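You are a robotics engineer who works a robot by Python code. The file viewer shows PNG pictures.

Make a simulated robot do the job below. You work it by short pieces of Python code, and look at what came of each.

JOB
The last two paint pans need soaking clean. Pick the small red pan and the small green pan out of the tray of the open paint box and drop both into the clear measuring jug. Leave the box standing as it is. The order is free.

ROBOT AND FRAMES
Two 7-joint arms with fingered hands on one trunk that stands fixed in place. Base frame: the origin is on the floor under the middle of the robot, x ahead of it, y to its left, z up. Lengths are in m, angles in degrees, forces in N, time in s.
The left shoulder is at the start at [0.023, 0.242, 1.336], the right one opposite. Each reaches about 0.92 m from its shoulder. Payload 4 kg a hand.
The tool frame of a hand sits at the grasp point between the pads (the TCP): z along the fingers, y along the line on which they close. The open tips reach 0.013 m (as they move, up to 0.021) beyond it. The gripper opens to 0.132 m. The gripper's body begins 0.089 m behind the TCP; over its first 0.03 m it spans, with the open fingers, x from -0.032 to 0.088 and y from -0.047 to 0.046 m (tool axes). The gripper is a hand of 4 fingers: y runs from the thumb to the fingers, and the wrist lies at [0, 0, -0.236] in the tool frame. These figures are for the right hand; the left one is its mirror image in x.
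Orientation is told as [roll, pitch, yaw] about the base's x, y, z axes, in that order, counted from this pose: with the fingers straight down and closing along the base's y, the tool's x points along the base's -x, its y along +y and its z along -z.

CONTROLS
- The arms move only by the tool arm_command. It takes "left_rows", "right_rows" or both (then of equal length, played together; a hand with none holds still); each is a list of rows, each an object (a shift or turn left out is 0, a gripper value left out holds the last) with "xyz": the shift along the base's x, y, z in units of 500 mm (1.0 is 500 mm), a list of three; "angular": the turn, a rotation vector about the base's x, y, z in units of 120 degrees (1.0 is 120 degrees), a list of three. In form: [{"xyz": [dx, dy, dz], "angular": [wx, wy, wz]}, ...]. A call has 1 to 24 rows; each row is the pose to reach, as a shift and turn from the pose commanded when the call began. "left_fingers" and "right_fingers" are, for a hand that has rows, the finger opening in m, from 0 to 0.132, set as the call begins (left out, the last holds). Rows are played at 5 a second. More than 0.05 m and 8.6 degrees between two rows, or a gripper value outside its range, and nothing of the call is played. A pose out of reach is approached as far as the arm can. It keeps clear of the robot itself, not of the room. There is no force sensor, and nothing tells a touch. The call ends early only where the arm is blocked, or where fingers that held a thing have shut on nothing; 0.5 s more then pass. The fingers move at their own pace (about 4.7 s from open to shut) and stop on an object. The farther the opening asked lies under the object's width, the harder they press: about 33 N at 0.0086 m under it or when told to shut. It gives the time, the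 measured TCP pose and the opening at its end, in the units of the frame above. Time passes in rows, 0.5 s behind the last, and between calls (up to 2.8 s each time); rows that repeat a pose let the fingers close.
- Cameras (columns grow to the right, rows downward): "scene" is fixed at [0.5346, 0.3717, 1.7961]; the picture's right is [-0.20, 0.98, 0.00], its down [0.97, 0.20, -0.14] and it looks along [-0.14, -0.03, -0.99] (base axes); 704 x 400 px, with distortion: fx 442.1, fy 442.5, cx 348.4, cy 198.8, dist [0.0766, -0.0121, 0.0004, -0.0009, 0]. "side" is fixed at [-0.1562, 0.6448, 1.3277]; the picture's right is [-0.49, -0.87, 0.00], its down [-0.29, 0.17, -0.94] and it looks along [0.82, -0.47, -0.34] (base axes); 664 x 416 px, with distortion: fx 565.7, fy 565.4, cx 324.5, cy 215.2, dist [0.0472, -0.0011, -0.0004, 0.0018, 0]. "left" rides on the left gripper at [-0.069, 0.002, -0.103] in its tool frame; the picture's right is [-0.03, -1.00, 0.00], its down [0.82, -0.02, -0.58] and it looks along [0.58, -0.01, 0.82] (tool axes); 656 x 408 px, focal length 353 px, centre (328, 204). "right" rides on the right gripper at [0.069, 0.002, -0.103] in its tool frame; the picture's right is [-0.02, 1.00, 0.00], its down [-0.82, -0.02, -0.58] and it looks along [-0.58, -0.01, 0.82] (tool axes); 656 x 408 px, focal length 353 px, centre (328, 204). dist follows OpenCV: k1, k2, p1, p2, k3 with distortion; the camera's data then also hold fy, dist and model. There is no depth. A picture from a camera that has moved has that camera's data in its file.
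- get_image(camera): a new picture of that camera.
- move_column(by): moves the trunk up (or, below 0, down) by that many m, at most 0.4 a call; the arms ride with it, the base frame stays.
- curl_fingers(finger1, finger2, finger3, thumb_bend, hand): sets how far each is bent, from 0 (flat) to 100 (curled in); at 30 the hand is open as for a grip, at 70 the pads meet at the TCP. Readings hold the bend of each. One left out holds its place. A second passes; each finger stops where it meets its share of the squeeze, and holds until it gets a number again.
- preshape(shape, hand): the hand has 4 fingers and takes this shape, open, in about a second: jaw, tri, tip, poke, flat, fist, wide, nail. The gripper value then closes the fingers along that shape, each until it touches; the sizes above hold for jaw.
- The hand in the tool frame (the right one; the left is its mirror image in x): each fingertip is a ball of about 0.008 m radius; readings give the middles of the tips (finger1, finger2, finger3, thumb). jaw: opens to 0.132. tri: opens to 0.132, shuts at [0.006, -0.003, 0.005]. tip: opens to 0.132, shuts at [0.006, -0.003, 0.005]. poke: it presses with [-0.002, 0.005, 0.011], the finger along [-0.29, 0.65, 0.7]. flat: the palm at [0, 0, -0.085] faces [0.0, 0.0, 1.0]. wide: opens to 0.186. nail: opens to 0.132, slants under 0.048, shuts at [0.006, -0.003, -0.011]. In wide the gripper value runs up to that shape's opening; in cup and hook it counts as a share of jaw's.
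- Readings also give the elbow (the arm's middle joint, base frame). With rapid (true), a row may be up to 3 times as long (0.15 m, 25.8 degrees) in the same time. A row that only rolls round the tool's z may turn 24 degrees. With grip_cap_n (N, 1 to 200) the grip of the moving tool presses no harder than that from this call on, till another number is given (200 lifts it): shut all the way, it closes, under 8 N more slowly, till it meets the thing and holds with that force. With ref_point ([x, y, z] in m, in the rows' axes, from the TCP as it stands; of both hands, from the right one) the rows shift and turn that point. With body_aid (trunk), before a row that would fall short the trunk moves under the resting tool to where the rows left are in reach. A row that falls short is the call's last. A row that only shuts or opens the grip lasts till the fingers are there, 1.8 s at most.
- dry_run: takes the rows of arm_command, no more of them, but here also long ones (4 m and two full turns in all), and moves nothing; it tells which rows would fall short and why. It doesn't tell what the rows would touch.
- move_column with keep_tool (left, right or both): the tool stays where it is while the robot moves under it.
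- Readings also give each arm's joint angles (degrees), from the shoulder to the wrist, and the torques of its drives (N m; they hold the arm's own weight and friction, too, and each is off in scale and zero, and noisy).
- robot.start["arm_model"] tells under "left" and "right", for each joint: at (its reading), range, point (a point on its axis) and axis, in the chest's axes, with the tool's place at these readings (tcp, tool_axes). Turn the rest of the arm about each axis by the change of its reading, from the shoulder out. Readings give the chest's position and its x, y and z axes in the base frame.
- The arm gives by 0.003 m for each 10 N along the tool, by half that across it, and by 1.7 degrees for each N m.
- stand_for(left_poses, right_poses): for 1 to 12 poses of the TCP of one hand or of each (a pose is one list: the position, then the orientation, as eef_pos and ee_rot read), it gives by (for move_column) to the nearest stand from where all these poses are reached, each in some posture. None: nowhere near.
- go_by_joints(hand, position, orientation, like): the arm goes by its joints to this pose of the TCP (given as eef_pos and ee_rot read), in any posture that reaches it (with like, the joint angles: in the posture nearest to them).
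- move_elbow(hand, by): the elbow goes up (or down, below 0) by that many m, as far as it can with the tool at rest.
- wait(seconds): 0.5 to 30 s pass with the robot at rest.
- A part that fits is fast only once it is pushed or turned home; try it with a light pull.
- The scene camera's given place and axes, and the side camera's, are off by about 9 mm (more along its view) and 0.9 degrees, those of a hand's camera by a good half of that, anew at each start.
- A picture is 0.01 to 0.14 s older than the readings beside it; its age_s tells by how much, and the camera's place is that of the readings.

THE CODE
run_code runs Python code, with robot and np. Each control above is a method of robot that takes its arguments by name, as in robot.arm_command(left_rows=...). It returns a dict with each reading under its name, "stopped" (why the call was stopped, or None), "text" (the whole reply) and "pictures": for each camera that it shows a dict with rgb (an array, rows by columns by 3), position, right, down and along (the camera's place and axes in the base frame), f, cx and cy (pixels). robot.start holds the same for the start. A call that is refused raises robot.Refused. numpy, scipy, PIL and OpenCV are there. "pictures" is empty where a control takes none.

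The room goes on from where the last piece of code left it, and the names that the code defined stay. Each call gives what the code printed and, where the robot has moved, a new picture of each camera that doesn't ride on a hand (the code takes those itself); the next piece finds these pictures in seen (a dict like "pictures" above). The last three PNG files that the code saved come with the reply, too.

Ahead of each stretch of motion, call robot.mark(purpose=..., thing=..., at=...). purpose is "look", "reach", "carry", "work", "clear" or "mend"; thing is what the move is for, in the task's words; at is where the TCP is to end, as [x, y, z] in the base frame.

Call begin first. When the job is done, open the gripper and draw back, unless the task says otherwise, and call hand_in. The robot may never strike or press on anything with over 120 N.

Request:
begin()

```text
The code runs in /workdir/runs/start0.
time: 0.0
left_eef_pos: [0.2774, 0.4275, 1.1754]
left_ee_rot: [0.0, 0.0, 0.1]
left_width: 0.1319
left_shape: jaw
left_bend: [30.0, 30.0, 30.0, 30.0]
left_fingertips: [[-0.0181, 0.0741, 0.0051], [0.0177, 0.074, 0.0051], [0.0177, -0.0743, 0.005], [-0.0183, -0.0738, 0.0056]]
left_joint angles: [33.5, 110.3, -27.5, 134.2, -73.0, 83.0, -57.0]
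left_joint torques: [4.64, 10.89, 6.11, -2.37, -0.07, -0.02, -0.04]
left_elbow: [-0.0112, 0.5793, 1.4418]
right_eef_pos: [0.4986, 0.0411, 1.1223]
right_ee_rot: [0.1, 0.1, 0.0]
right_width: 0.1317
right_shape: jaw
right_bend: [30.0, 30.0, 30.0, 30.0]
right_fingertips: [[0.0176, 0.0739, 0.0056], [-0.0183, 0.0746, 0.0051], [-0.0178, -0.0737, 0.0057], [0.0177, -0.0742, 0.0052]]
right_joint angles: [89.3, 8.3, -84.2, 82.2, 87.9, -95.4, -16.3]
right_joint torques: [21.34, -1.56, 8.15, -0.25, 0.1, -0.14, -0.06]
right_elbow: [0.3763, -0.2619, 1.3289]
trunk travel left (down, up): [-0.561, 0.194]
chest position: [0.0045, 0.0, 1.3342]
chest axes: [[0.9999, 0.0001, -0.013], [-0.0001, 1.0, -0.0001], [0.013, 0.0001, 0.9999]]
at 0 s; pictures: scene, side
```

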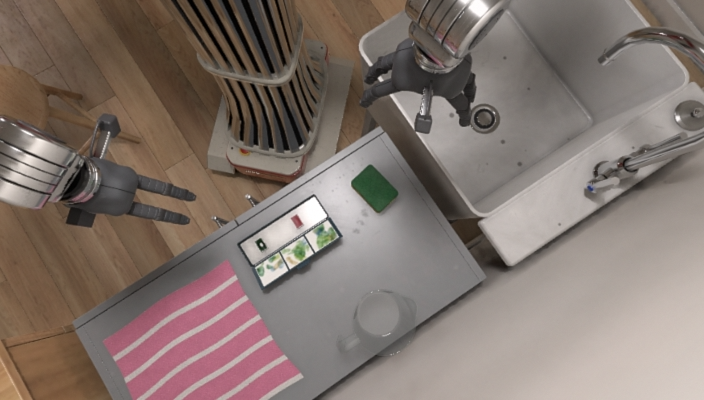

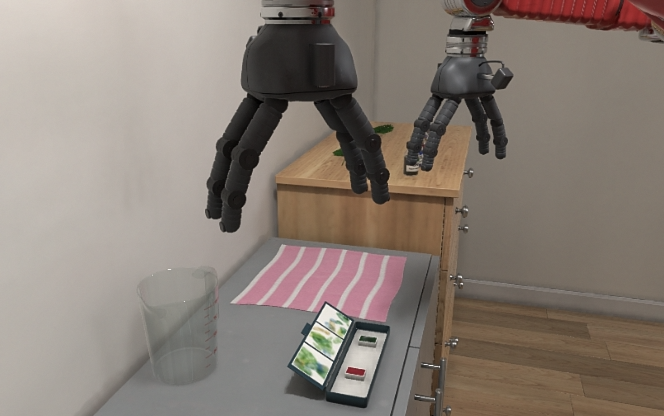

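```python
from PIL import Image
import cv2
S=robot.start
print(S.keys())
for k,v in S['pictures'].items():
    print(k,{a:b for a,b in v.items() if a!='rgb'})
print(S['arm_model'])
def crop(p,box,s,name):
    im=Image.fromarray(p['rgb']).crop(box); im=im.resize((im.width*s,im.height*s),Image.BICUBIC); im.save(name)
crop(S['pictures']['scene'],(220,170,430,370),5,'a.png')
crop(S['pictures']['side'],(270,280,420,416),7,'b.png')
L=robot.get_image(camera='left');R=robot.get_image(camera='right')
print(L.keys())
l=L['pictures']['left'];r=R['pictures']['right']
Image.fromarray(np.vstack([l['rgb'],r['rgb']])).save('c.png')
for v in (l,r): print({a:b for a,b in v.items() if a!='rgb'})
```

```text
dict_keys(['stopped', 'text', 'time', 'left_eef_pos', 'left_ee_rot', 'left_width', 'left_shape', 'left_bend', 'left_fingertips', 'left_joint angles', 'left_joint torques', 'left_elbow', 'right_eef_pos', 'right_ee_rot', 'right_width', 'right_shape', 'right_bend', 'right_fingertips', 'right_joint angles', 'right_joint torques', 'right_elbow', 'trunk travel left (down, up)', 'chest position', 'chest axes', 'pictures', 'arm_model'])
scene {'position': array([0.5346, 0.3717, 1.7961]), 'right': array([-0.2048,  0.9788,  0.    ]), 'down': array([ 0.9692,  0.2028, -0.1398]), 'along': array([-0.1369, -0.0286, -0.9902]), 'f': 442.1, 'cx': 348.4, 'cy': 198.8, 'fy': 442.5, 'dist': array([ 0.0766, -0.0121,  0.0004, -0.0009,  0.    ]), 'model': 'radial', 'age_s': 0.097}
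right {'position': array([0.4297, 0.0421, 1.2243]), 'right': array([2.400e-02, 9.997e-01, 7.000e-04]), 'down': array([ 0.8175, -0.02  ,  0.5757]), 'along': array([ 0.5756, -0.0133, -0.8177]), 'f': 352.8, 'cx': 328.0, 'cy': 204.0, 'age_s': 0.044}
left {'position': array([0.3472, 0.4285, 1.2776]), 'right': array([ 0.0266, -0.9996,  0.0015]), 'down': array([-0.8158, -0.0208,  0.578 ]), 'along': array([-0.5778, -0.0166, -0.8161]), 'f': 352.8, 'cx': 328.0, 'cy': 204.0, 'age_s': 0.032}
side {'position': array([-0.1562,  0.6448,  1.3277]), 'right': array([-0.4948, -0.869 ,  0.    ]), 'down': array([-0.2937,  0.1672, -0.9412]), 'along': array([ 0.8179, -0.4657, -0.338 ]), 'f': 565.7, 'cx': 324.5, 'cy': 215.2, 'fy': 565.4, 'dist': array([ 0.0472, -0.0011, -0.0004,  0.0018,  0.    ]), 'model': 'radial', 'age_s': 0.126}
{'left': {'at': [33.51, 110.31, -27.53, 134.23, -73.03, 83.03, -57.02], 'range': [[-66.0, 170.0], [-23.0, 147.0], [-147.0, 147.0], [2.0, 144.0], [-164.0, 164.0], [-115.0, 115.0], [-172.0, 172.0]], 'point': [[0.0191, 0.1703, 0.0015], [0.0191, 0.2423, 0.0015], [-0.0012, 0.3418, 0.0322], [-0.0185, 0.5789, 0.1078], [0.0855, 0.5467, 0.1055], [0.2708, 0.427, 0.0812], [0.2716, 0.427, 0.0262]], 'axis': [[0.0, -1.0, -0.0001], [0.8334, 0.0, 0.5527], [0.1918, -0.9378, -0.2893], [0.0743, 0.3078, -0.9485], [-0.835, 0.5392, 0.1096], [0.5432, 0.8396, 0.0073], [-0.0139, 0.0003, 0.9999]], 'slides': [False, False, False, False, False, False, False], 'tcp': [0.2741, 0.427, -0.1551], 'tool_axes': [[-0.9999, -0.0013, -0.0139], [-0.0013, 1.0, -0.0003], [0.0139, -0.0003, -0.9999]]}, 'right': {'at': [89.35, 8.29, -84.21, 82.22, 87.92, -95.37, -16.27], 'range': [[-66.0, 170.0], [-23.0, 147.0], [-147.0, 147.0], [2.0, 144.0], [-164.0, 164.0], [-115.0, 115.0], [-172.0, 172.0]], 'point': [[0.0191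, -0.1705, 0.0015], [0.0191, -0.2425, 0.0015], [0.1241, -0.2578, 0.0004], [0.3735, -0.2631, 0.0008], [0.432, -0.1717, 0.0102], [0.4935, 0.0404, 0.0318], [0.4942, 0.0404, -0.0232]], 'axis': [[0.0, -1.0, -0.0001], [-0.0107, 0.0001, -0.9999], [0.9895, -0.1441, -0.0106], [-0.0039, -0.1, 0.995], [0.2771, 0.9559, 0.0971], [0.9601, -0.2795, 0.0122], [0.0126, 0.0, -0.9999]], 'slides': [False, False, False, False, False, False, False], 'tcp': [0.4965, 0.0404, -0.2046], 'tool_axes': [[-0.9999, -0.0006, -0.0126], [-0.0006, 1.0, -0.0001], [0.0126, 0.0, -0.9999]]}}
dict_keys(['stopped', 'text', 'taken', 'pictures'])
{'position': array([0.3472, 0.4285, 1.2776]), 'right': array([ 0.0266, -0.9996,  0.0015]), 'down': array([-0.8158, -0.0208,  0.578 ]), 'along': array([-0.5778, -0.0166, -0.8161]), 'f': 352.8, 'cx': 328.0, 'cy': 204.0, 'age_s': 0.032}
{'position': array([0.4297, 0.0421, 1.2243]), 'right': array([2.400e-02, 9.997e-01, 7.000e-04]), 'down': array([ 0.8175, -0.02  ,  0.5757]), 'along': array([ 0.5756, -0.0133, -0.8177]), 'f': 352.8, 'cx': 328.0, 'cy': 204.0, 'age_s': 0.044}
at 0 s; pictures: a.png, b.png, c.png
```

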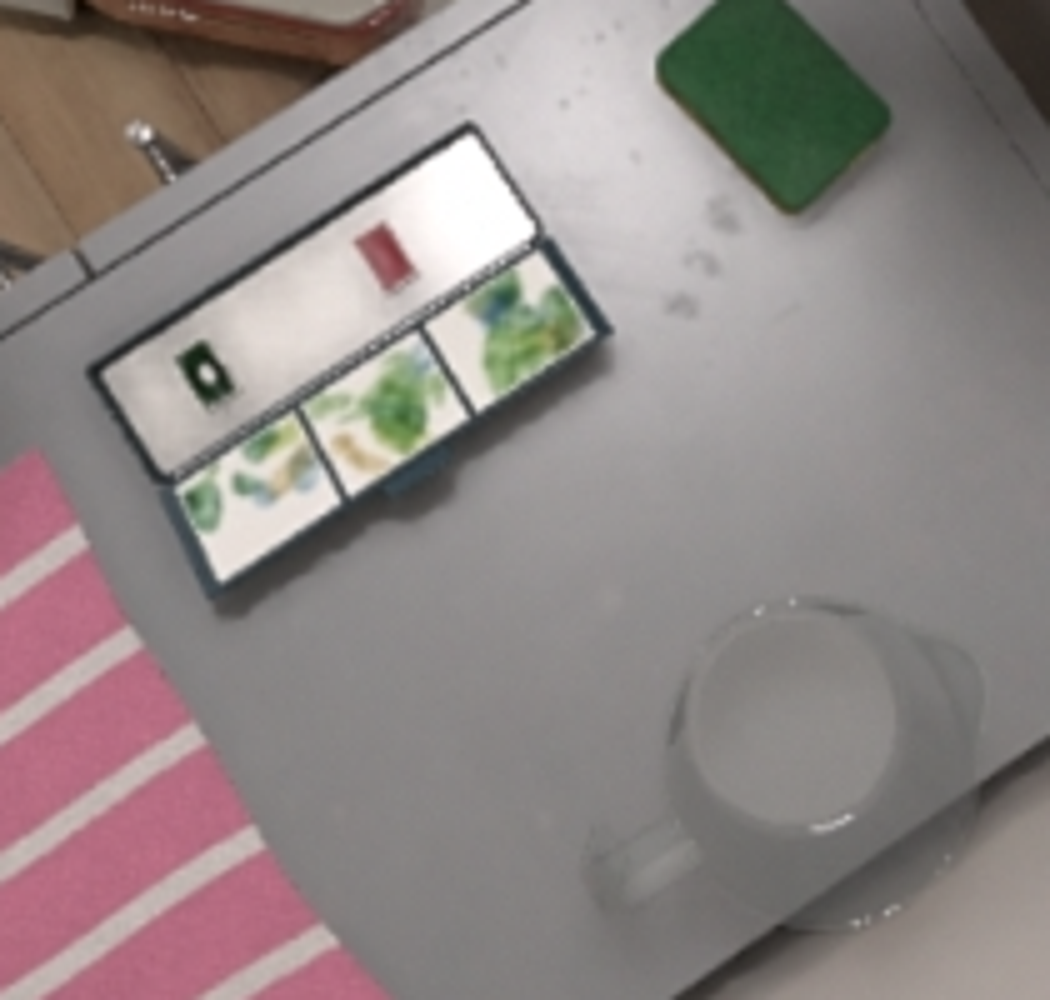

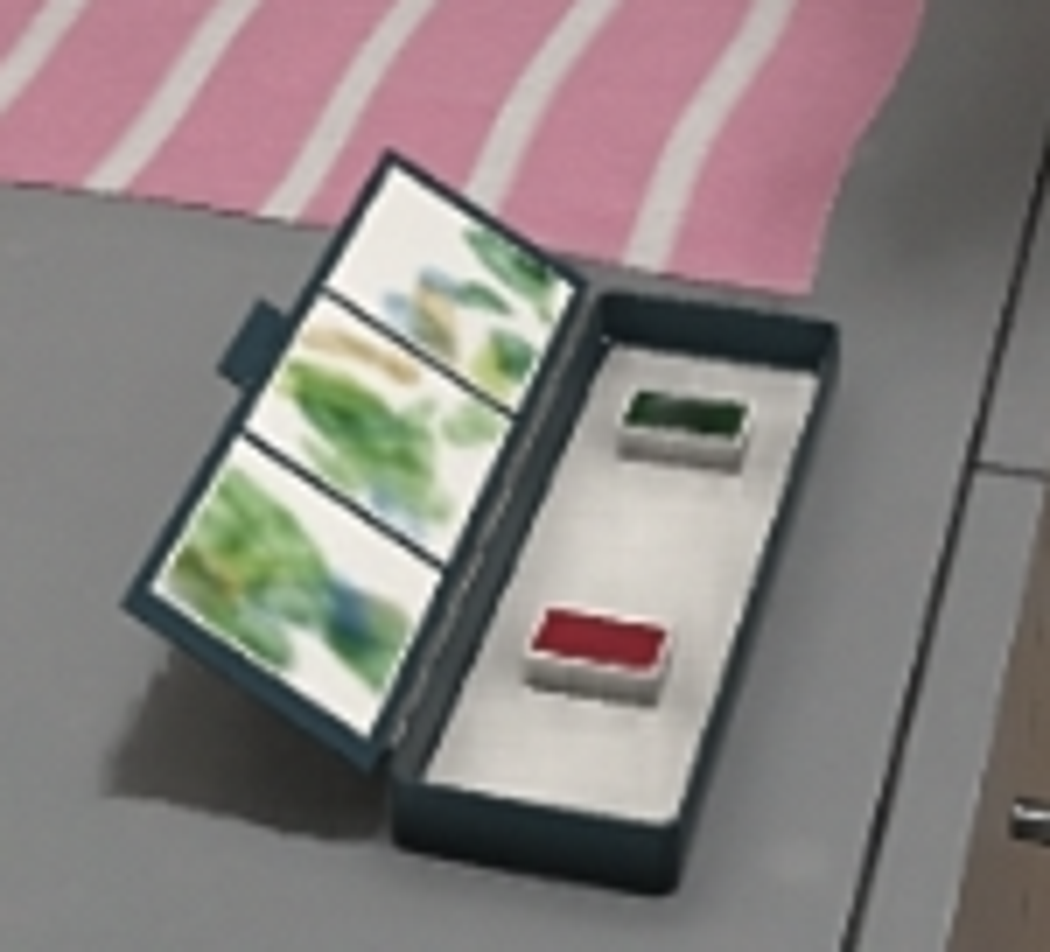

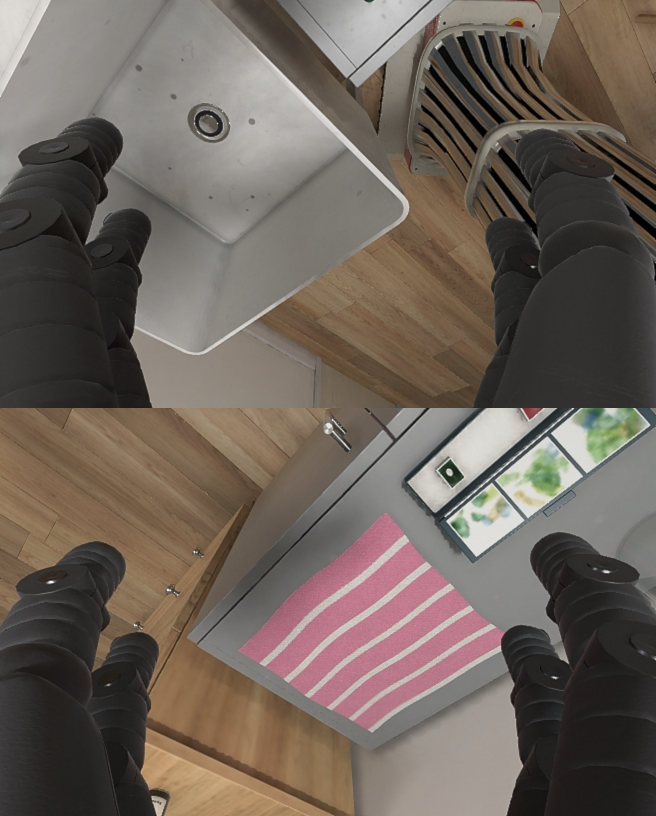

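```python
def ray(p,uv):
    K=np.array([[p['f'],0,p['cx']],[0,p.get('fy',p['f']),p['cy']],[0,0,1.]])
    d=np.array(p.get('dist',np.zeros(5)),float)
    n=cv2.undistortPoints(np.array([[uv]],float),K,d)[0,0]
    v=np.array(p['right'])*n[0]+np.array(p['down'])*n[1]+np.array(p['along'])
    return np.array(p['position']),v/np.linalg.norm(v)
def proj(p,X):
    X=np.atleast_2d(X)-p['position']
    c=np.stack([X@p['right'],X@p['down'],X@p['along']],1)
    K=np.array([[p['f'],0,p['cx']],[0,p.get('fy',p['f']),p['cy']],[0,0,1.]])
    d=np.array(p.get('dist',np.zeros(5)),float)
    return cv2.projectPoints(c,np.zeros(3),np.zeros(3),K,d)[0][:,0]
def tri(*obs):
    A=np.zeros((3,3));b=np.zeros(3);rs=[]
    for p,uv in obs:
        o,v=ray(p,uv);M=np.eye(3)-np.outer(v,v);A+=M;b+=M@o;rs.append((o,M))
    X=np.linalg.solve(A,b)
    return X,[round(float(np.linalg.norm(M@(X-o))),4) for o,M in rs]
def onz(p,uv,z):
    o,v=ray(p,uv);return o+v*(z-o[2])/v[2]
np.set_printoptions(precision=4,suppress=True)
sc=S['pictures']['scene'];sd=S['pictures']['side']
A=lambda x,y:(220+(x+.5)/5-.5,170+(y+.5)/5-.5)
B=lambda x,y:(270+(x+.5)/7-.5,280+(y+.5)/7-.5)
pts={'red':(A(386,256),B(601,638)),'green':(A(205,372),B(686,412)),
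'c_front_L':(A(470,122),B(680,830)),'c_front_R':(A(88,370),B(838,322)),'c_back_R':(A(165,485),B(603,293)),'c_back_L':(A(542,238),B(393,778)),
'lidL':(A(612,332),B(122,605)),'lidR':(A(217,598),B(388,148)),'cloth':(A(38,448),B(810,293))}
for k,(a,b) in pts.items(): print(k,*tri((sc,a),(sd,b)))
crop(r,(380,0,656,180),4,'a.png')
crop(sd,(120,250,240,400),6,'b.png')
```

```text
red [0.4687 0.2373 0.8042] [0.0028, 0.0028]
green [0.5354 0.1702 0.8045] [0.0029, 0.0029]
c_front_L [0.4019 0.2613 0.8075] [0.003, 0.003]
c_front_R [0.5443 0.1199 0.8098] [0.0038, 0.0038]
c_back_R [0.5859 0.164  0.8094] [0.0048, 0.0048]
c_back_L [0.4465 0.3037 0.8066] [0.0034, 0.0034]
lidL [0.4838 0.3455 0.8408] [0.0018, 0.0018]
lidR [0.6255 0.2037 0.8429] [0.0044, 0.0044]
cloth [0.5821 0.1018 0.7933] [0.0046, 0.0046]
at 0 s; pictures: a.png, b.png
```

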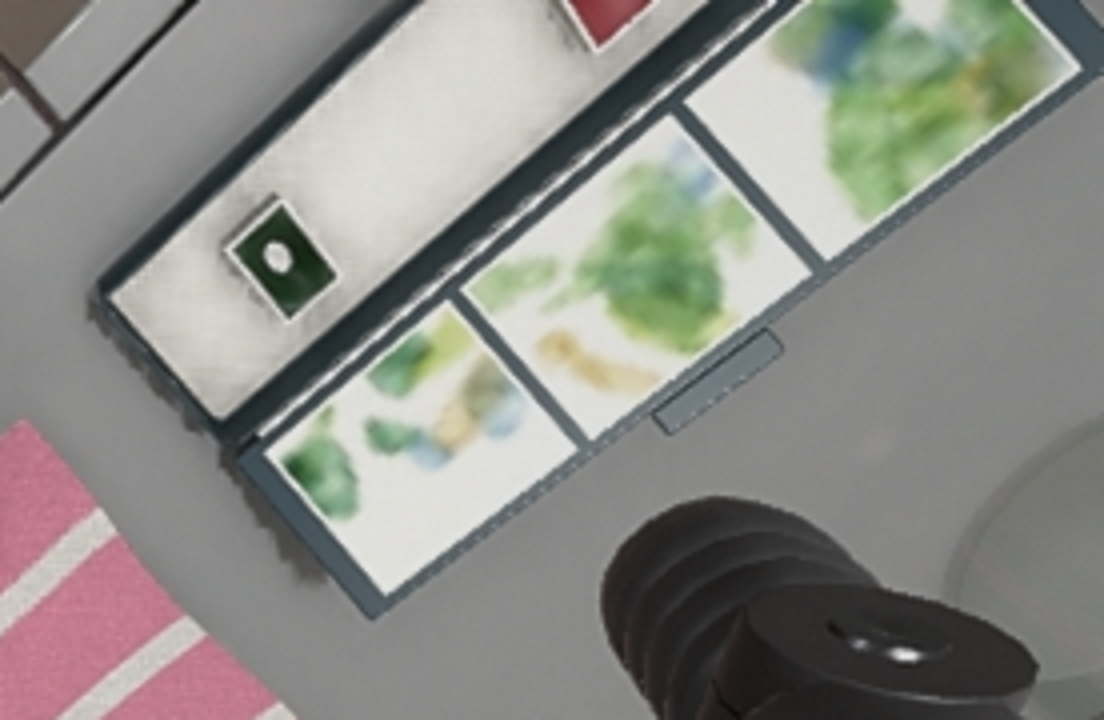

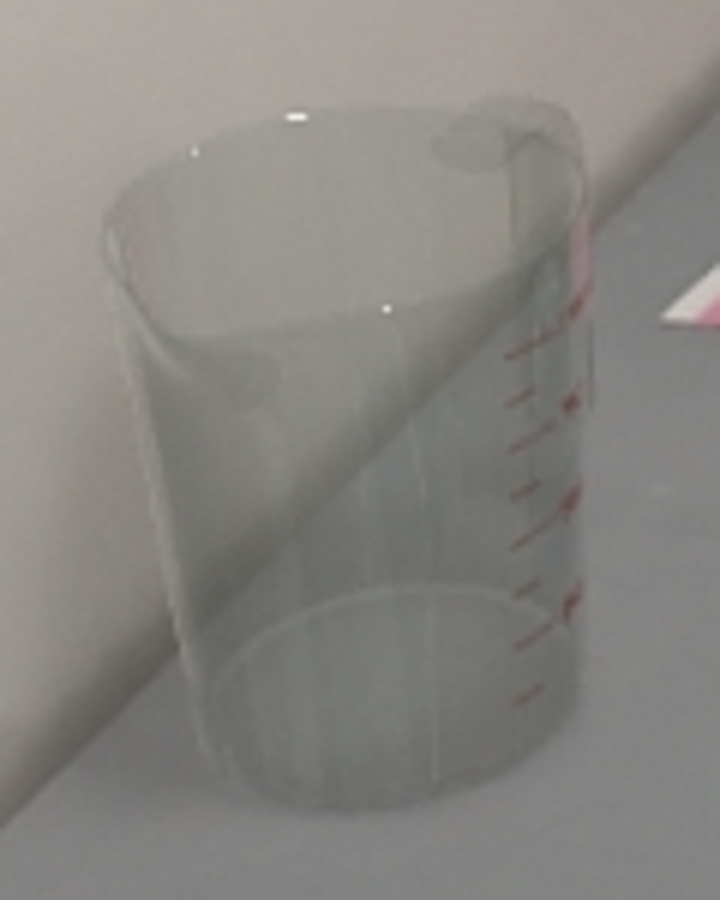

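```python
from scipy.spatial.transform import Rotation as Rot
R0=np.diag([-1.,1,-1])
def Rtool(rpy): return Rot.from_euler('xyz',rpy,degrees=True).as_matrix()@R0
def tips(rd,h='left'):
    return np.array(rd[h+'_eef_pos'])+np.array(rd[h+'_fingertips'])@Rtool(rd[h+'_ee_rot']).T
def overlay(p,P,rad=0.008,s=2,box=None):
    im=cv2.resize(np.ascontiguousarray(p['rgb']),None,fx=s,fy=s,interpolation=cv2.INTER_CUBIC)
    im=(255*(im/255.)**0.6).astype(np.uint8)
    for X in P:
        uv=proj(p,X)[0];d=(X-p['position'])@p['along']
        c=tuple(int(round((a+.5)*s-.5)) for a in uv)
        cv2.circle(im,c,max(1,int(rad/d*p['f']*s)),(255,0,0),1);cv2.circle(im,c,1,(255,255,0),-1)
    if box: im=im[box[1]*s:box[3]*s,box[0]*s:box[2]*s]
    return Image.fromarray(im)
T=np.vstack([tips(S,'left'),tips(S,'right')])
overlay(l,T[:4]).save('a.png');overlay(sd,T,s=4,box=(190,80,520,250)).save('b.png');overlay(sc,T,s=4,box=(150,30,500,240)).save('c.png')
C=lambda x,y:(380+(x+.5)/4-.5,(y+.5)/4-.5)
print('green',tri((sd,pts['green'][1]),(r,C(283,260))),tri((sc,pts['green'][0]),(r,C(283,260))))
print('lidR',tri((sd,pts['lidR'][1]),(r,C(375,620))))
print('cloth',tri((sd,pts['cloth'][1]),(r,C(24,418))))
D=lambda x,y:(120+(x+.5)/6-.5,250+(y+.5)/6-.5)
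print('jug bottom',tri((sc,A(792,720)),(sd,D(392,695))))
print('jug top',tri((sc,A(822,770)),(sd,D(345,210))))
```

```text
green (array([0.53  , 0.1744, 0.8113]), [0.0036, 0.0036]) (array([0.5346, 0.1755, 0.8131]), [0.0024, 0.0024])
lidR (array([0.6214, 0.2056, 0.8497]), [0.0052, 0.0052])
cloth (array([0.576 , 0.1061, 0.8011]), [0.0047, 0.0047])
jug bottom (array([0.6313, 0.4568, 0.7921]), [0.002, 0.002])
jug top (array([0.6325, 0.4579, 0.936 ]), [0.003, 0.003])
at 0 s; pictures: a.png, b.png, c.png
```

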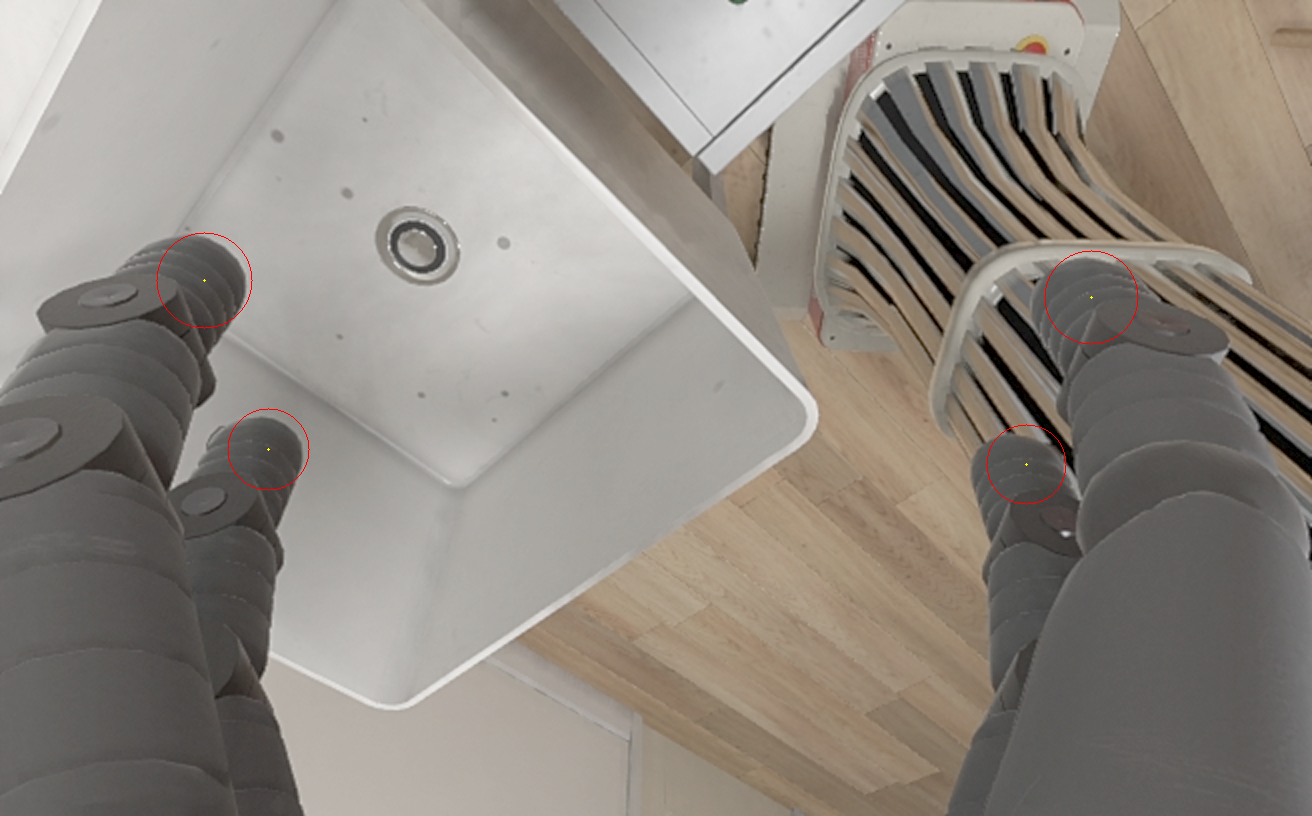

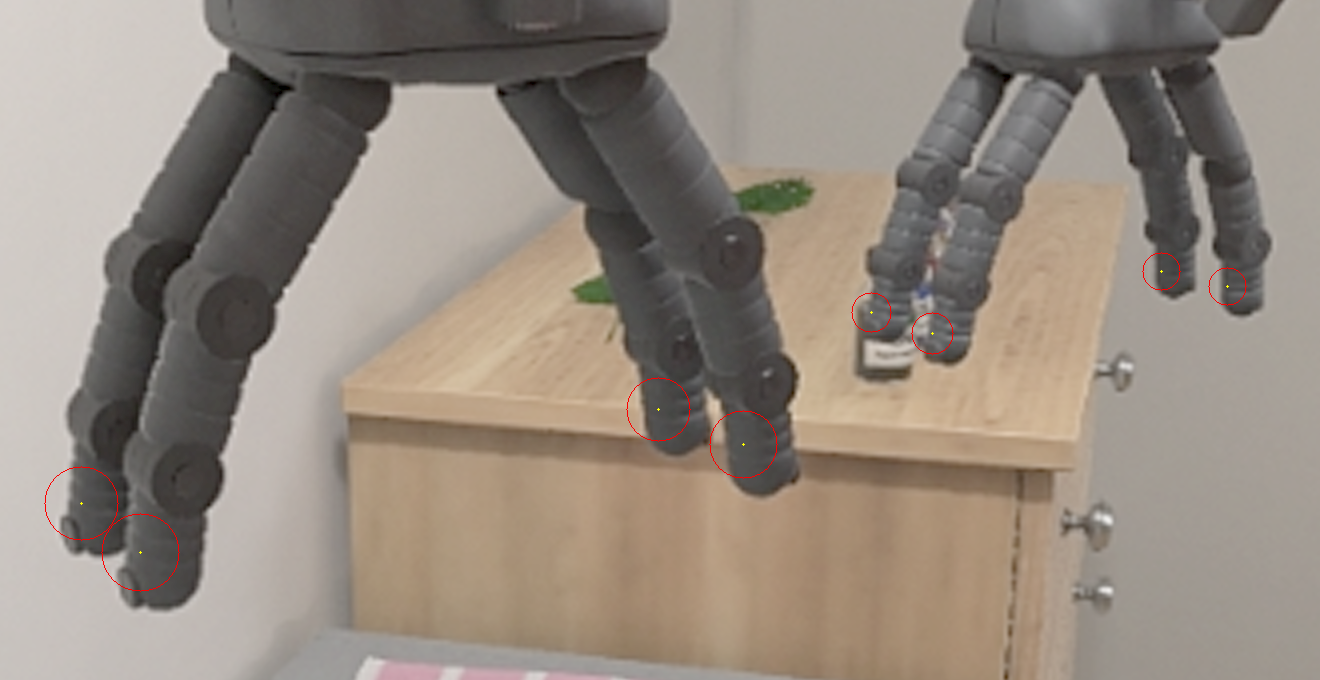

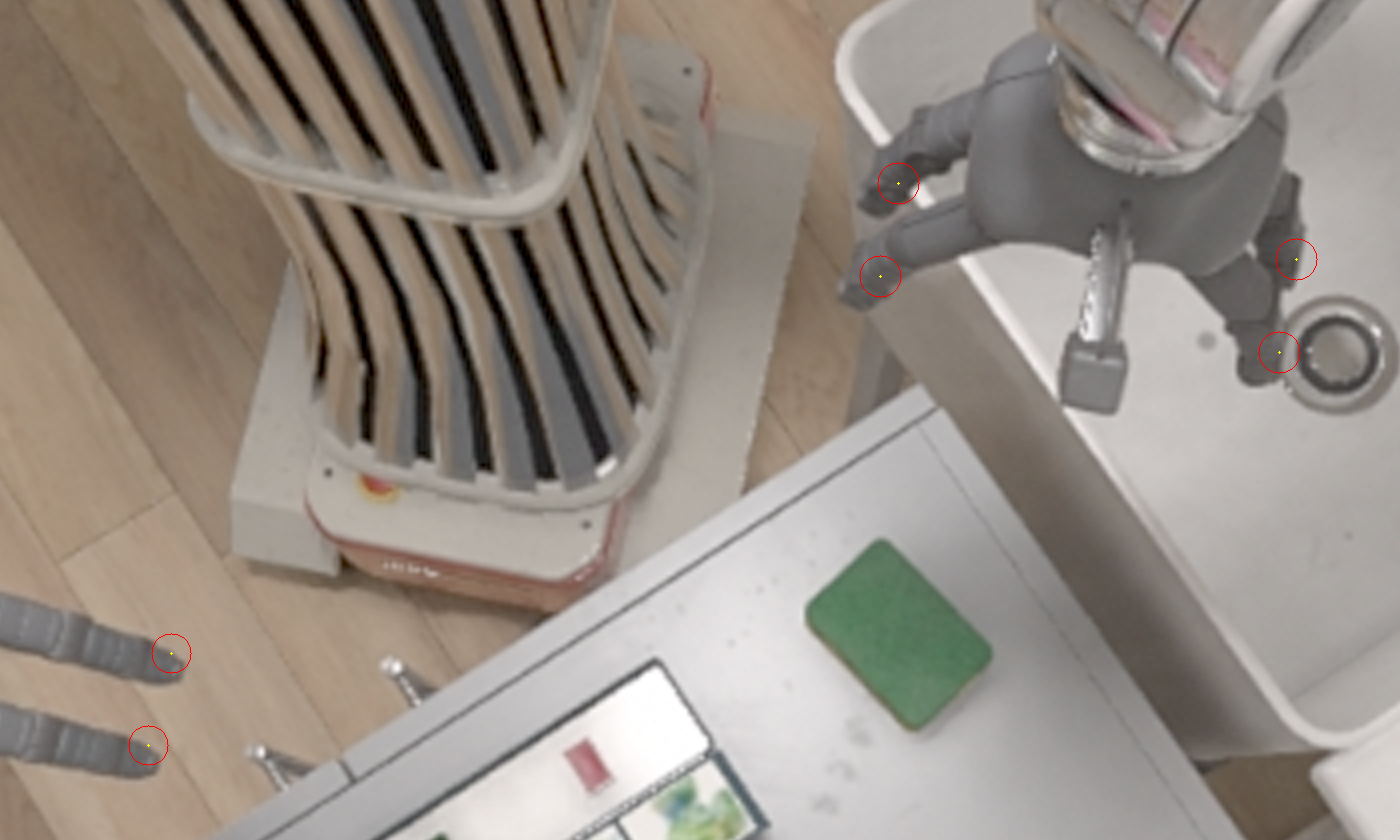

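```python
from scipy.optimize import least_squares
def corr(p,x):
    M=np.stack([p['right'],p['down'],p['along']],1)
    U,_,Vt=np.linalg.svd(M);M=U@Vt
    M2=M@Rot.from_rotvec(x[3:]).as_matrix()
    q=dict(p);q['position']=p['position']+M@x[:3];q['right'],q['down'],q['along']=M2.T
    return q
E=lambda x,y:(190+(x+.5)/4-.5,80+(y+.5)/4-.5)
F=lambda x,y:(150+(x+.5)/4-.5,30+(y+.5)/4-.5)
G=lambda x,y:((x+.5)/2-.5,(y+.5)/2-.5)
known=[]
def addknown(cam,p,uvs,T,sig):
    pr=proj(p,T)
    for uv in uvs:
        i=np.argmin(np.linalg.norm(pr-uv,axis=1));known.append((cam,p,T[i],uv,sig))
addknown('side',sd,[E(*a) for a in [(103,519),(163,572),(676,424),(762,463),(885,321),(947,343),(1175,279),(1243,296)]],T,0.8)
addknown('scene',sc,[F(*a) for a in [(880,197),(861,290),(1278,271),(1259,366),(164,665),(140,758)]],T,0.8)
addknown('left',l,[G(*a) for a in [(198,284),(262,456),(1078,304),(1012,472)]],T[:4],2.0)
obs={k:[('scene',sc,a,0.6),('side',sd,b,0.6)] for k,(a,b) in pts.items()}
obs['green'].append(('right',r,C(283,260),0.6));obs['lidR'].append(('right',r,C(375,620),1));obs['cloth'].append(('right',r,C(24,418),0.6))
obs['c_front_R'].append(('right',r,C(90,295),1));obs['c_back_R'].append(('right',r,C(225,447),1))
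obs['ctr']=[('scene',sc,F(922,384),0.7),('left',l,G(714,174),0.7)]
obs['jugb']=[('scene',sc,A(792,720),2),('side',sd,D(392,695),2)]
obs['jugt']=[('scene',sc,A(822,770),2),('side',sd,D(345,210),2)]
cams=['scene','side','left','right']
def bundle():
    names=list(obs);X0=np.array([tri(*[(o[1],o[2]) for o in obs[n]])[0] for n in names])
    def res(x):
        cx={c:x[6*i:6*i+6] for i,c in enumerate(cams)};X=x[24:].reshape(-1,3);out=[]
        for c in cams:
            k=1 if c in('scene','side') else .55
            out+=list(cx[c][:3]/(np.array([.005,.005,.008])*k))+list(cx[c][3:]/np.radians(.55*k))
        for c,p,P,uv,s in known: out+=list((proj(corr(p,cx[c]),P)[0]-uv)/s)
        for n,P in zip(names,X):
            for c,p,uv,s in obs[n]: out+=list((proj(corr(p,cx[c]),P)[0]-uv)/s)
        return np.array(out)
    o=least_squares(res,np.r_[np.zeros(24),X0.ravel()],loss='soft_l1',x_scale=0.01)
    cov=np.linalg.inv(o.jac.T@o.jac);sdv=np.sqrt(np.diag(cov))
    cx={c:o.x[6*i:6*i+6] for i,c in enumerate(cams)};P=dict(zip(names,o.x[24:].reshape(-1,3)))
    print('rms',np.sqrt(np.mean(o.fun**2)),'max',np.abs(o.fun).max())
    for c in cams: print(c,cx[c][:3],np.degrees(cx[c][3:]))
    for i,n in enumerate(names): print(n,P[n],sdv[24+3*i:27+3*i])
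    return cx,P
cx,P=bundle()
sc2=corr(sc,cx['scene']);sd2=corr(sd,cx['side']);r2=corr(r,cx['right'])
zt=P['cloth'][2]-0.002
w1=onz(sc2,A(1050,737),zt);w2=onz(sc2,A(672,998),zt);print('back edge',w1,w2)
n=np.array([1,1,0])/2**.5;u=np.array([-1,1,0])/2**.5
print('jug to back edge',(w1-P['jugb'])@n,(w2-P['jugb'])@n)
print('jug rim',[onz(sc2,A(*a),P['jugt'][2])-P['jugt'] for a in [(668,750),(790,600),(860,925),(978,790),(975,660)]])
gc=[onz(r2,C(*a),P['green'][2]) for a in [(223,250),(279,196),(343,275),(290,325)]];print(gc,[np.linalg.norm(gc[i]-gc[i-1]) for i in range(4)])
for k in P: print(k,round(P[k]@u,4),round(P[k]@n,4))
```

```text
rms 0.49792721564773346 max 1.7836027539284203
scene [ 0.0052 -0.0005 -0.0056] [ 0.2949 -0.0295  0.2936]
side [-0.0019 -0.0039 -0.0021] [-0.0196 -0.2731  0.0087]
left [ 0.0016 -0.0008 -0.001 ] [ 0.1549  0.0501 -0.1078]
right [ 0.0015 -0.0014  0.001 ] [ 0.121   0.0937 -0.0555]
red [0.4643 0.2439 0.8133] [0.0019 0.0018 0.0025]
green [0.5302 0.1776 0.8139] [0.0018 0.0018 0.0024]
c_front_L [0.3977 0.2677 0.817 ] [0.0018 0.0017 0.0024]
c_front_R [0.5393 0.1261 0.818 ] [0.002  0.0021 0.0027]
c_back_R [0.582  0.1693 0.8172] [0.0019 0.0019 0.0026]
c_back_L [0.4421 0.3095 0.8156] [0.0019 0.0017 0.0026]
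lidL [0.4796 0.3515 0.8492] [0.0019 0.0016 0.0025]
lidR [0.6213 0.2099 0.8511] [0.002  0.0017 0.0026]
cloth [0.5767 0.1102 0.8037] [0.002  0.002  0.0027]
ctr [0.2077 0.3843 0.8065] [0.0098 0.0022 0.0311]
jugb [0.6269 0.462  0.7998] [0.0048 0.003  0.0058]
jugt [0.6287 0.4627 0.9425] [0.004  0.0026 0.0045]
back edge [0.6105 0.5723 0.8017] [0.7491 0.4319 0.8017]
jug to back edge 0.06634606073230685 0.06514445848341781
jug rim [array([ 0.0047, -0.0574,  0.    ]), array([-0.0583, -0.0228,  0.    ]), array([0.0513, 0.0246, 0.    ]), array([-0.0047,  0.059 ,  0.    ]), array([-0.0508,  0.0497,  0.    ])]
[array([0.5271, 0.1606, 0.8139]), array([0.5135, 0.1736, 0.8139]), array([0.5346, 0.1951, 0.8139]), array([0.548 , 0.1828, 0.8139])] [np.float64(0.030401234663058538), np.float64(0.01884543600022573), np.float64(0.030045499497424393), np.float64(0.01820466387093513)]
red -0.1559 0.5008
green -0.2494 0.5005
c_front_L -0.0919 0.4705
c_front_R -0.2922 0.4705
c_back_R -0.2918 0.5312
c_back_L -0.0938 0.5314
lidL -0.0906 0.5877
lidR -0.2909 0.5877
cloth -0.3298 0.4857
ctr 0.1249 0.4186
jugb -0.1166 0.77
jugt -0.1174 0.7717
at 0 s; pictures: none, as the robot has not moved
```

```python
cmd={'left':[np.array(S['left_eef_pos']),Rot.from_euler('xyz',S['left_ee_rot'],degrees=True)],
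     'right':[np.array(S['right_eef_pos']),Rot.from_euler('xyz',S['right_ee_rot'],degrees=True)]}
def ease(N): 
    t=np.arange(1,N+1)/N;return t*t*(3-2*t)
def line(h,p,R,N):
    p0,Rr=cmd[h];rv=(R*Rr.inv()).as_rotvec()
    return [(p0+(np.array(p)-p0)*s,Rot.from_rotvec(rv*s)*Rr) for s in ease(N)]
def rows(h,poses):
    p0,Rr=cmd[h]
    return [{'xyz':((p-p0)/.5).tolist(),'angular':(np.degrees((R*Rr.inv()).as_rotvec())/120).tolist()} for p,R in poses]
Rg=Rot.from_euler('z',45,degrees=True)
Rj=Rot.from_rotvec(-u*np.radians(25))*Rg
print('finger dir at jug',Rj.as_matrix()@R0@[0,0,1])
pj=n*0.762+u*-0.117+[0,0,0.925]
way=[(np.array([0.460,0.243,0.89]),Rg),(np.array([0.460,0.243,0.805]),Rg),(np.array([0.47,0.26,0.9]),Rg),(pj+[-.02,-.02,0.06],Rj),(pj,Rj),(pj+[-.03,-.03,0.07],Rj),(np.array([0.526,0.177,0.89]),Rg),(np.array([0.526,0.177,0.805]),Rg)]
pr=np.array([0.45,-0.11,1.1223])
print(robot.dry_run(left_rows=rows('left',way),right_rows=rows('right',[(pr,cmd['right'][1])]*len(way)))['text'])
```

```text
finger dir at jug [ 0.2988  0.2988 -0.9063]
every row is in reach
left fingertips at the last pose, as now bent (base frame): [[0.485, 0.242, 0.8], [0.46, 0.216, 0.8], [0.564, 0.111, 0.8], [0.59, 0.137, 0.8]]
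right fingertips at the last pose, as now bent (base frame): [[0.431, -0.037, 1.118], [0.467, -0.037, 1.118], [0.467, -0.185, 1.118], [0.431, -0.185, 1.118]]
at 0 s; pictures: scene, side
```

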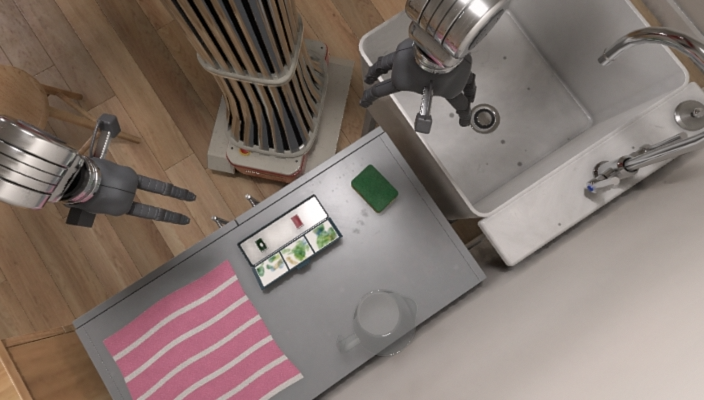

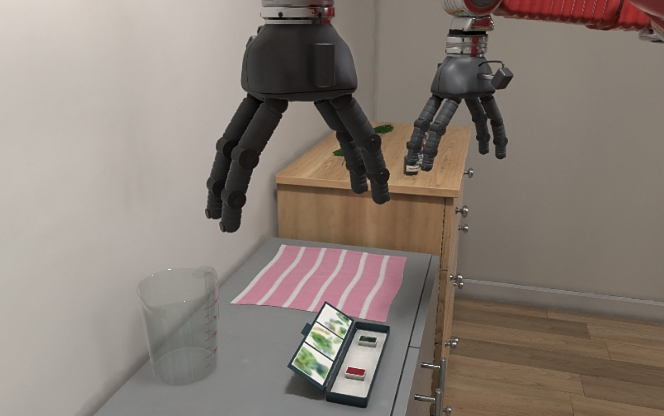

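```python
def show(rd,h='left'):
    print('t',rd['time'],'stopped',rd['stopped'])
    for k in ['_eef_pos','_ee_rot','_width','_bend','_fingertips','_joint angles','_joint torques','_elbow']: print(k,rd[h+k])
    print('tips base',tips(rd,h).round(4).tolist())
def play(poses,fingers=None,right=None,**kw):
    a=dict(left_rows=rows('left',poses),**kw)
    if fingers is not None: a['left_fingers']=fingers
    if right: a['right_rows']=rows('right',right)
    rd=robot.arm_command(**a)
    cmd['left']=list(poses[-1])
    if right: cmd['right']=list(right[-1])
    show(rd);return rd
p1=np.array([0.458,0.242,0.885])
robot.mark(purpose='reach',thing='small red pan',at=p1.tolist())
rd=robot.preshape(shape='nail',hand='left');show(rd)
rd1=play(line('left',p1,Rg,16),0.031,right=line('right',pr,cmd['right'][1],16))
l1=robot.get_image(camera='left')['pictures']['left']
overlay(corr(l1,cx['left']),np.vstack([tips(rd1),P['red'],P['green']])).save('a.png')
```

```text
t 0.9 stopped None
_eef_pos [0.2772, 0.4273, 1.1752]
_ee_rot [0.0, 0.0, 0.1]
_width 0.1319
_bend [30.0, 30.0, 30.0, 30.0]
_fingertips [[-0.0181, 0.0741, 0.0051], [0.0177, 0.074, 0.0051], [0.0177, -0.0743, 0.005], [-0.0183, -0.0738, 0.0056]]
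_joint angles [33.5, 110.3, -27.6, 134.3, -73.0, 83.0, -57.0]
_joint torques [4.69, 11.1, 6.11, -2.45, -0.07, 0.01, -0.03]
_elbow [-0.0112, 0.5793, 1.4418]
tips base [[0.2952, 0.5014, 1.1701], [0.2594, 0.5013, 1.1701], [0.2596, 0.353, 1.1702], [0.2956, 0.3535, 1.1696]]
t 5.2 stopped None
_eef_pos [0.457, 0.2425, 0.8841]
_ee_rot [0.1, -0.3, 44.6]
_width 0.0311
_bend [66.0, 66.0, 66.0, 50.0]
_fingertips [[-0.0182, 0.0227, -0.0107], [0.0175, 0.0231, -0.0107], [0.0176, -0.023, -0.011], [-0.0176, -0.0238, -0.0108]]
_joint angles [35.1, 39.5, -48.9, 100.6, -129.6, 95.3, -1.6]
_joint torques [14.29, 5.05, 5.93, 4.1, -0.04, 0.06, -0.01]
_elbow [0.2046, 0.4535, 1.1101]
tips base [[0.454, 0.2714, 0.8949], [0.4283, 0.2466, 0.8947], [0.4606, 0.2137, 0.895], [0.4862, 0.2379, 0.895]]
at 5 s; pictures: scene, side, a.png
```

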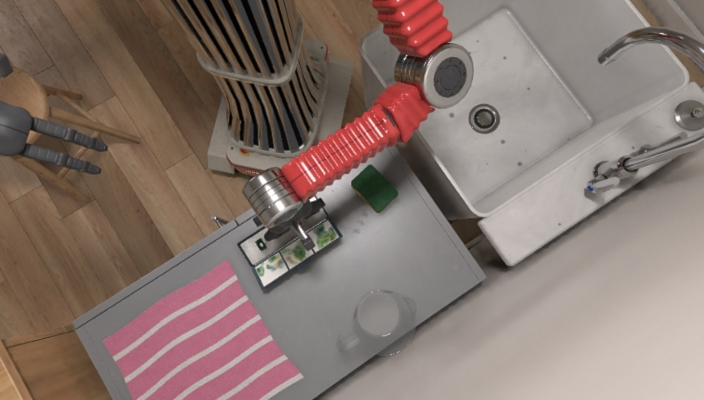

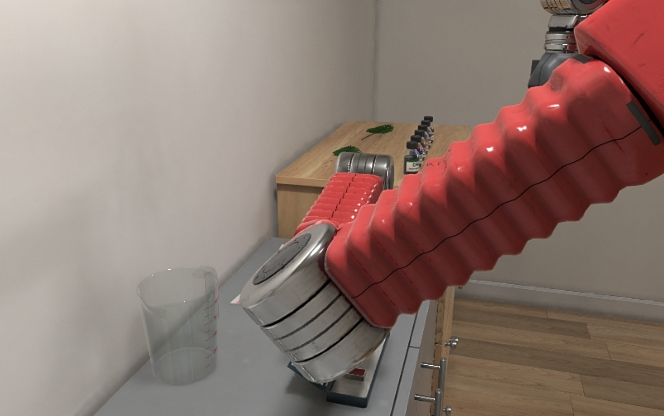

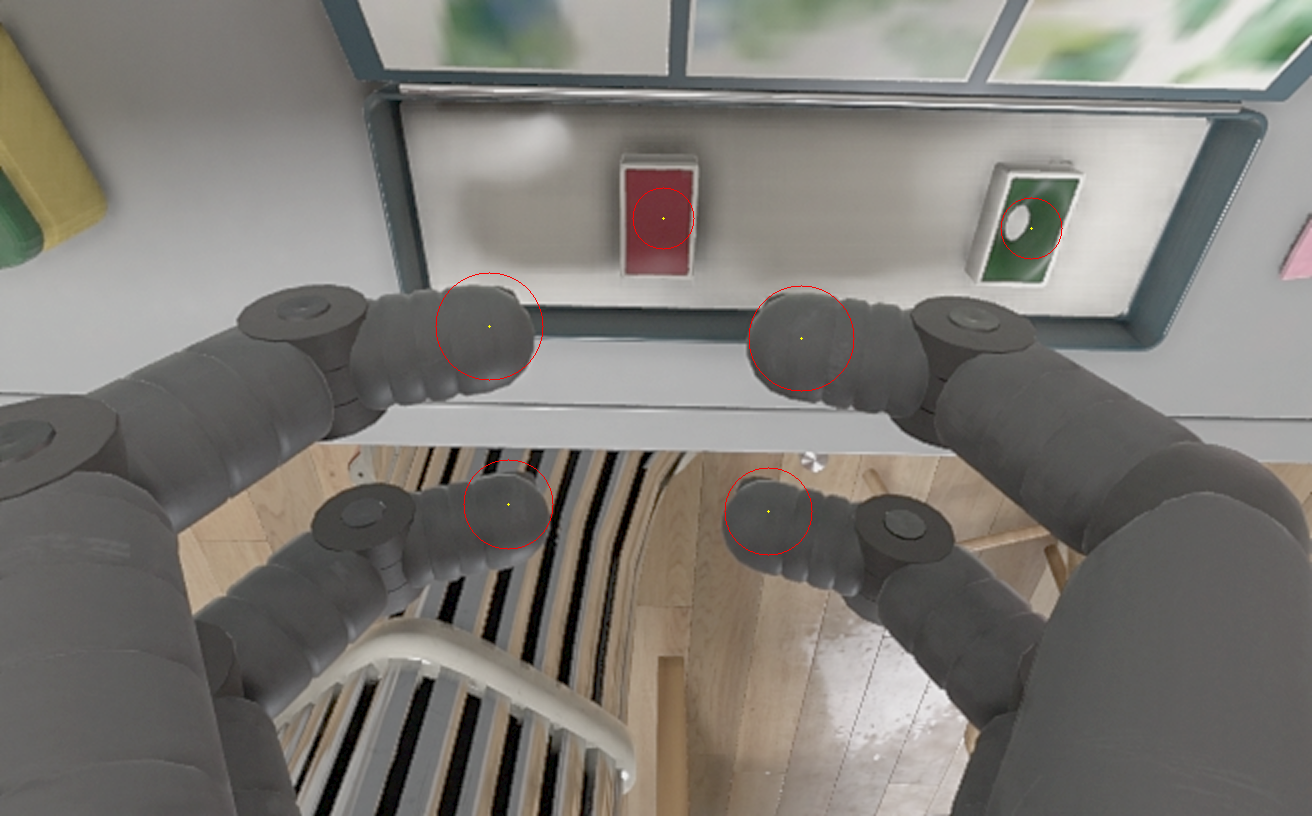

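```python
def cropg(p,box,s,name,g=0.6):
    im=Image.fromarray((255*(p['rgb']/255.)**g).astype(np.uint8)).crop(box); im=im.resize((im.width*s,im.height*s),Image.BICUBIC); im.save(name)
cropg(l1,(170,30,370,190),6,'a.png',0.8)
cropg(l1,(456,30,656,190),6,'b.png',0.8)
cropg(l1,(110,130,530,310),3,'c.png',0.45)
```

```text
at 5 s; pictures: a.png, b.png, c.png
```

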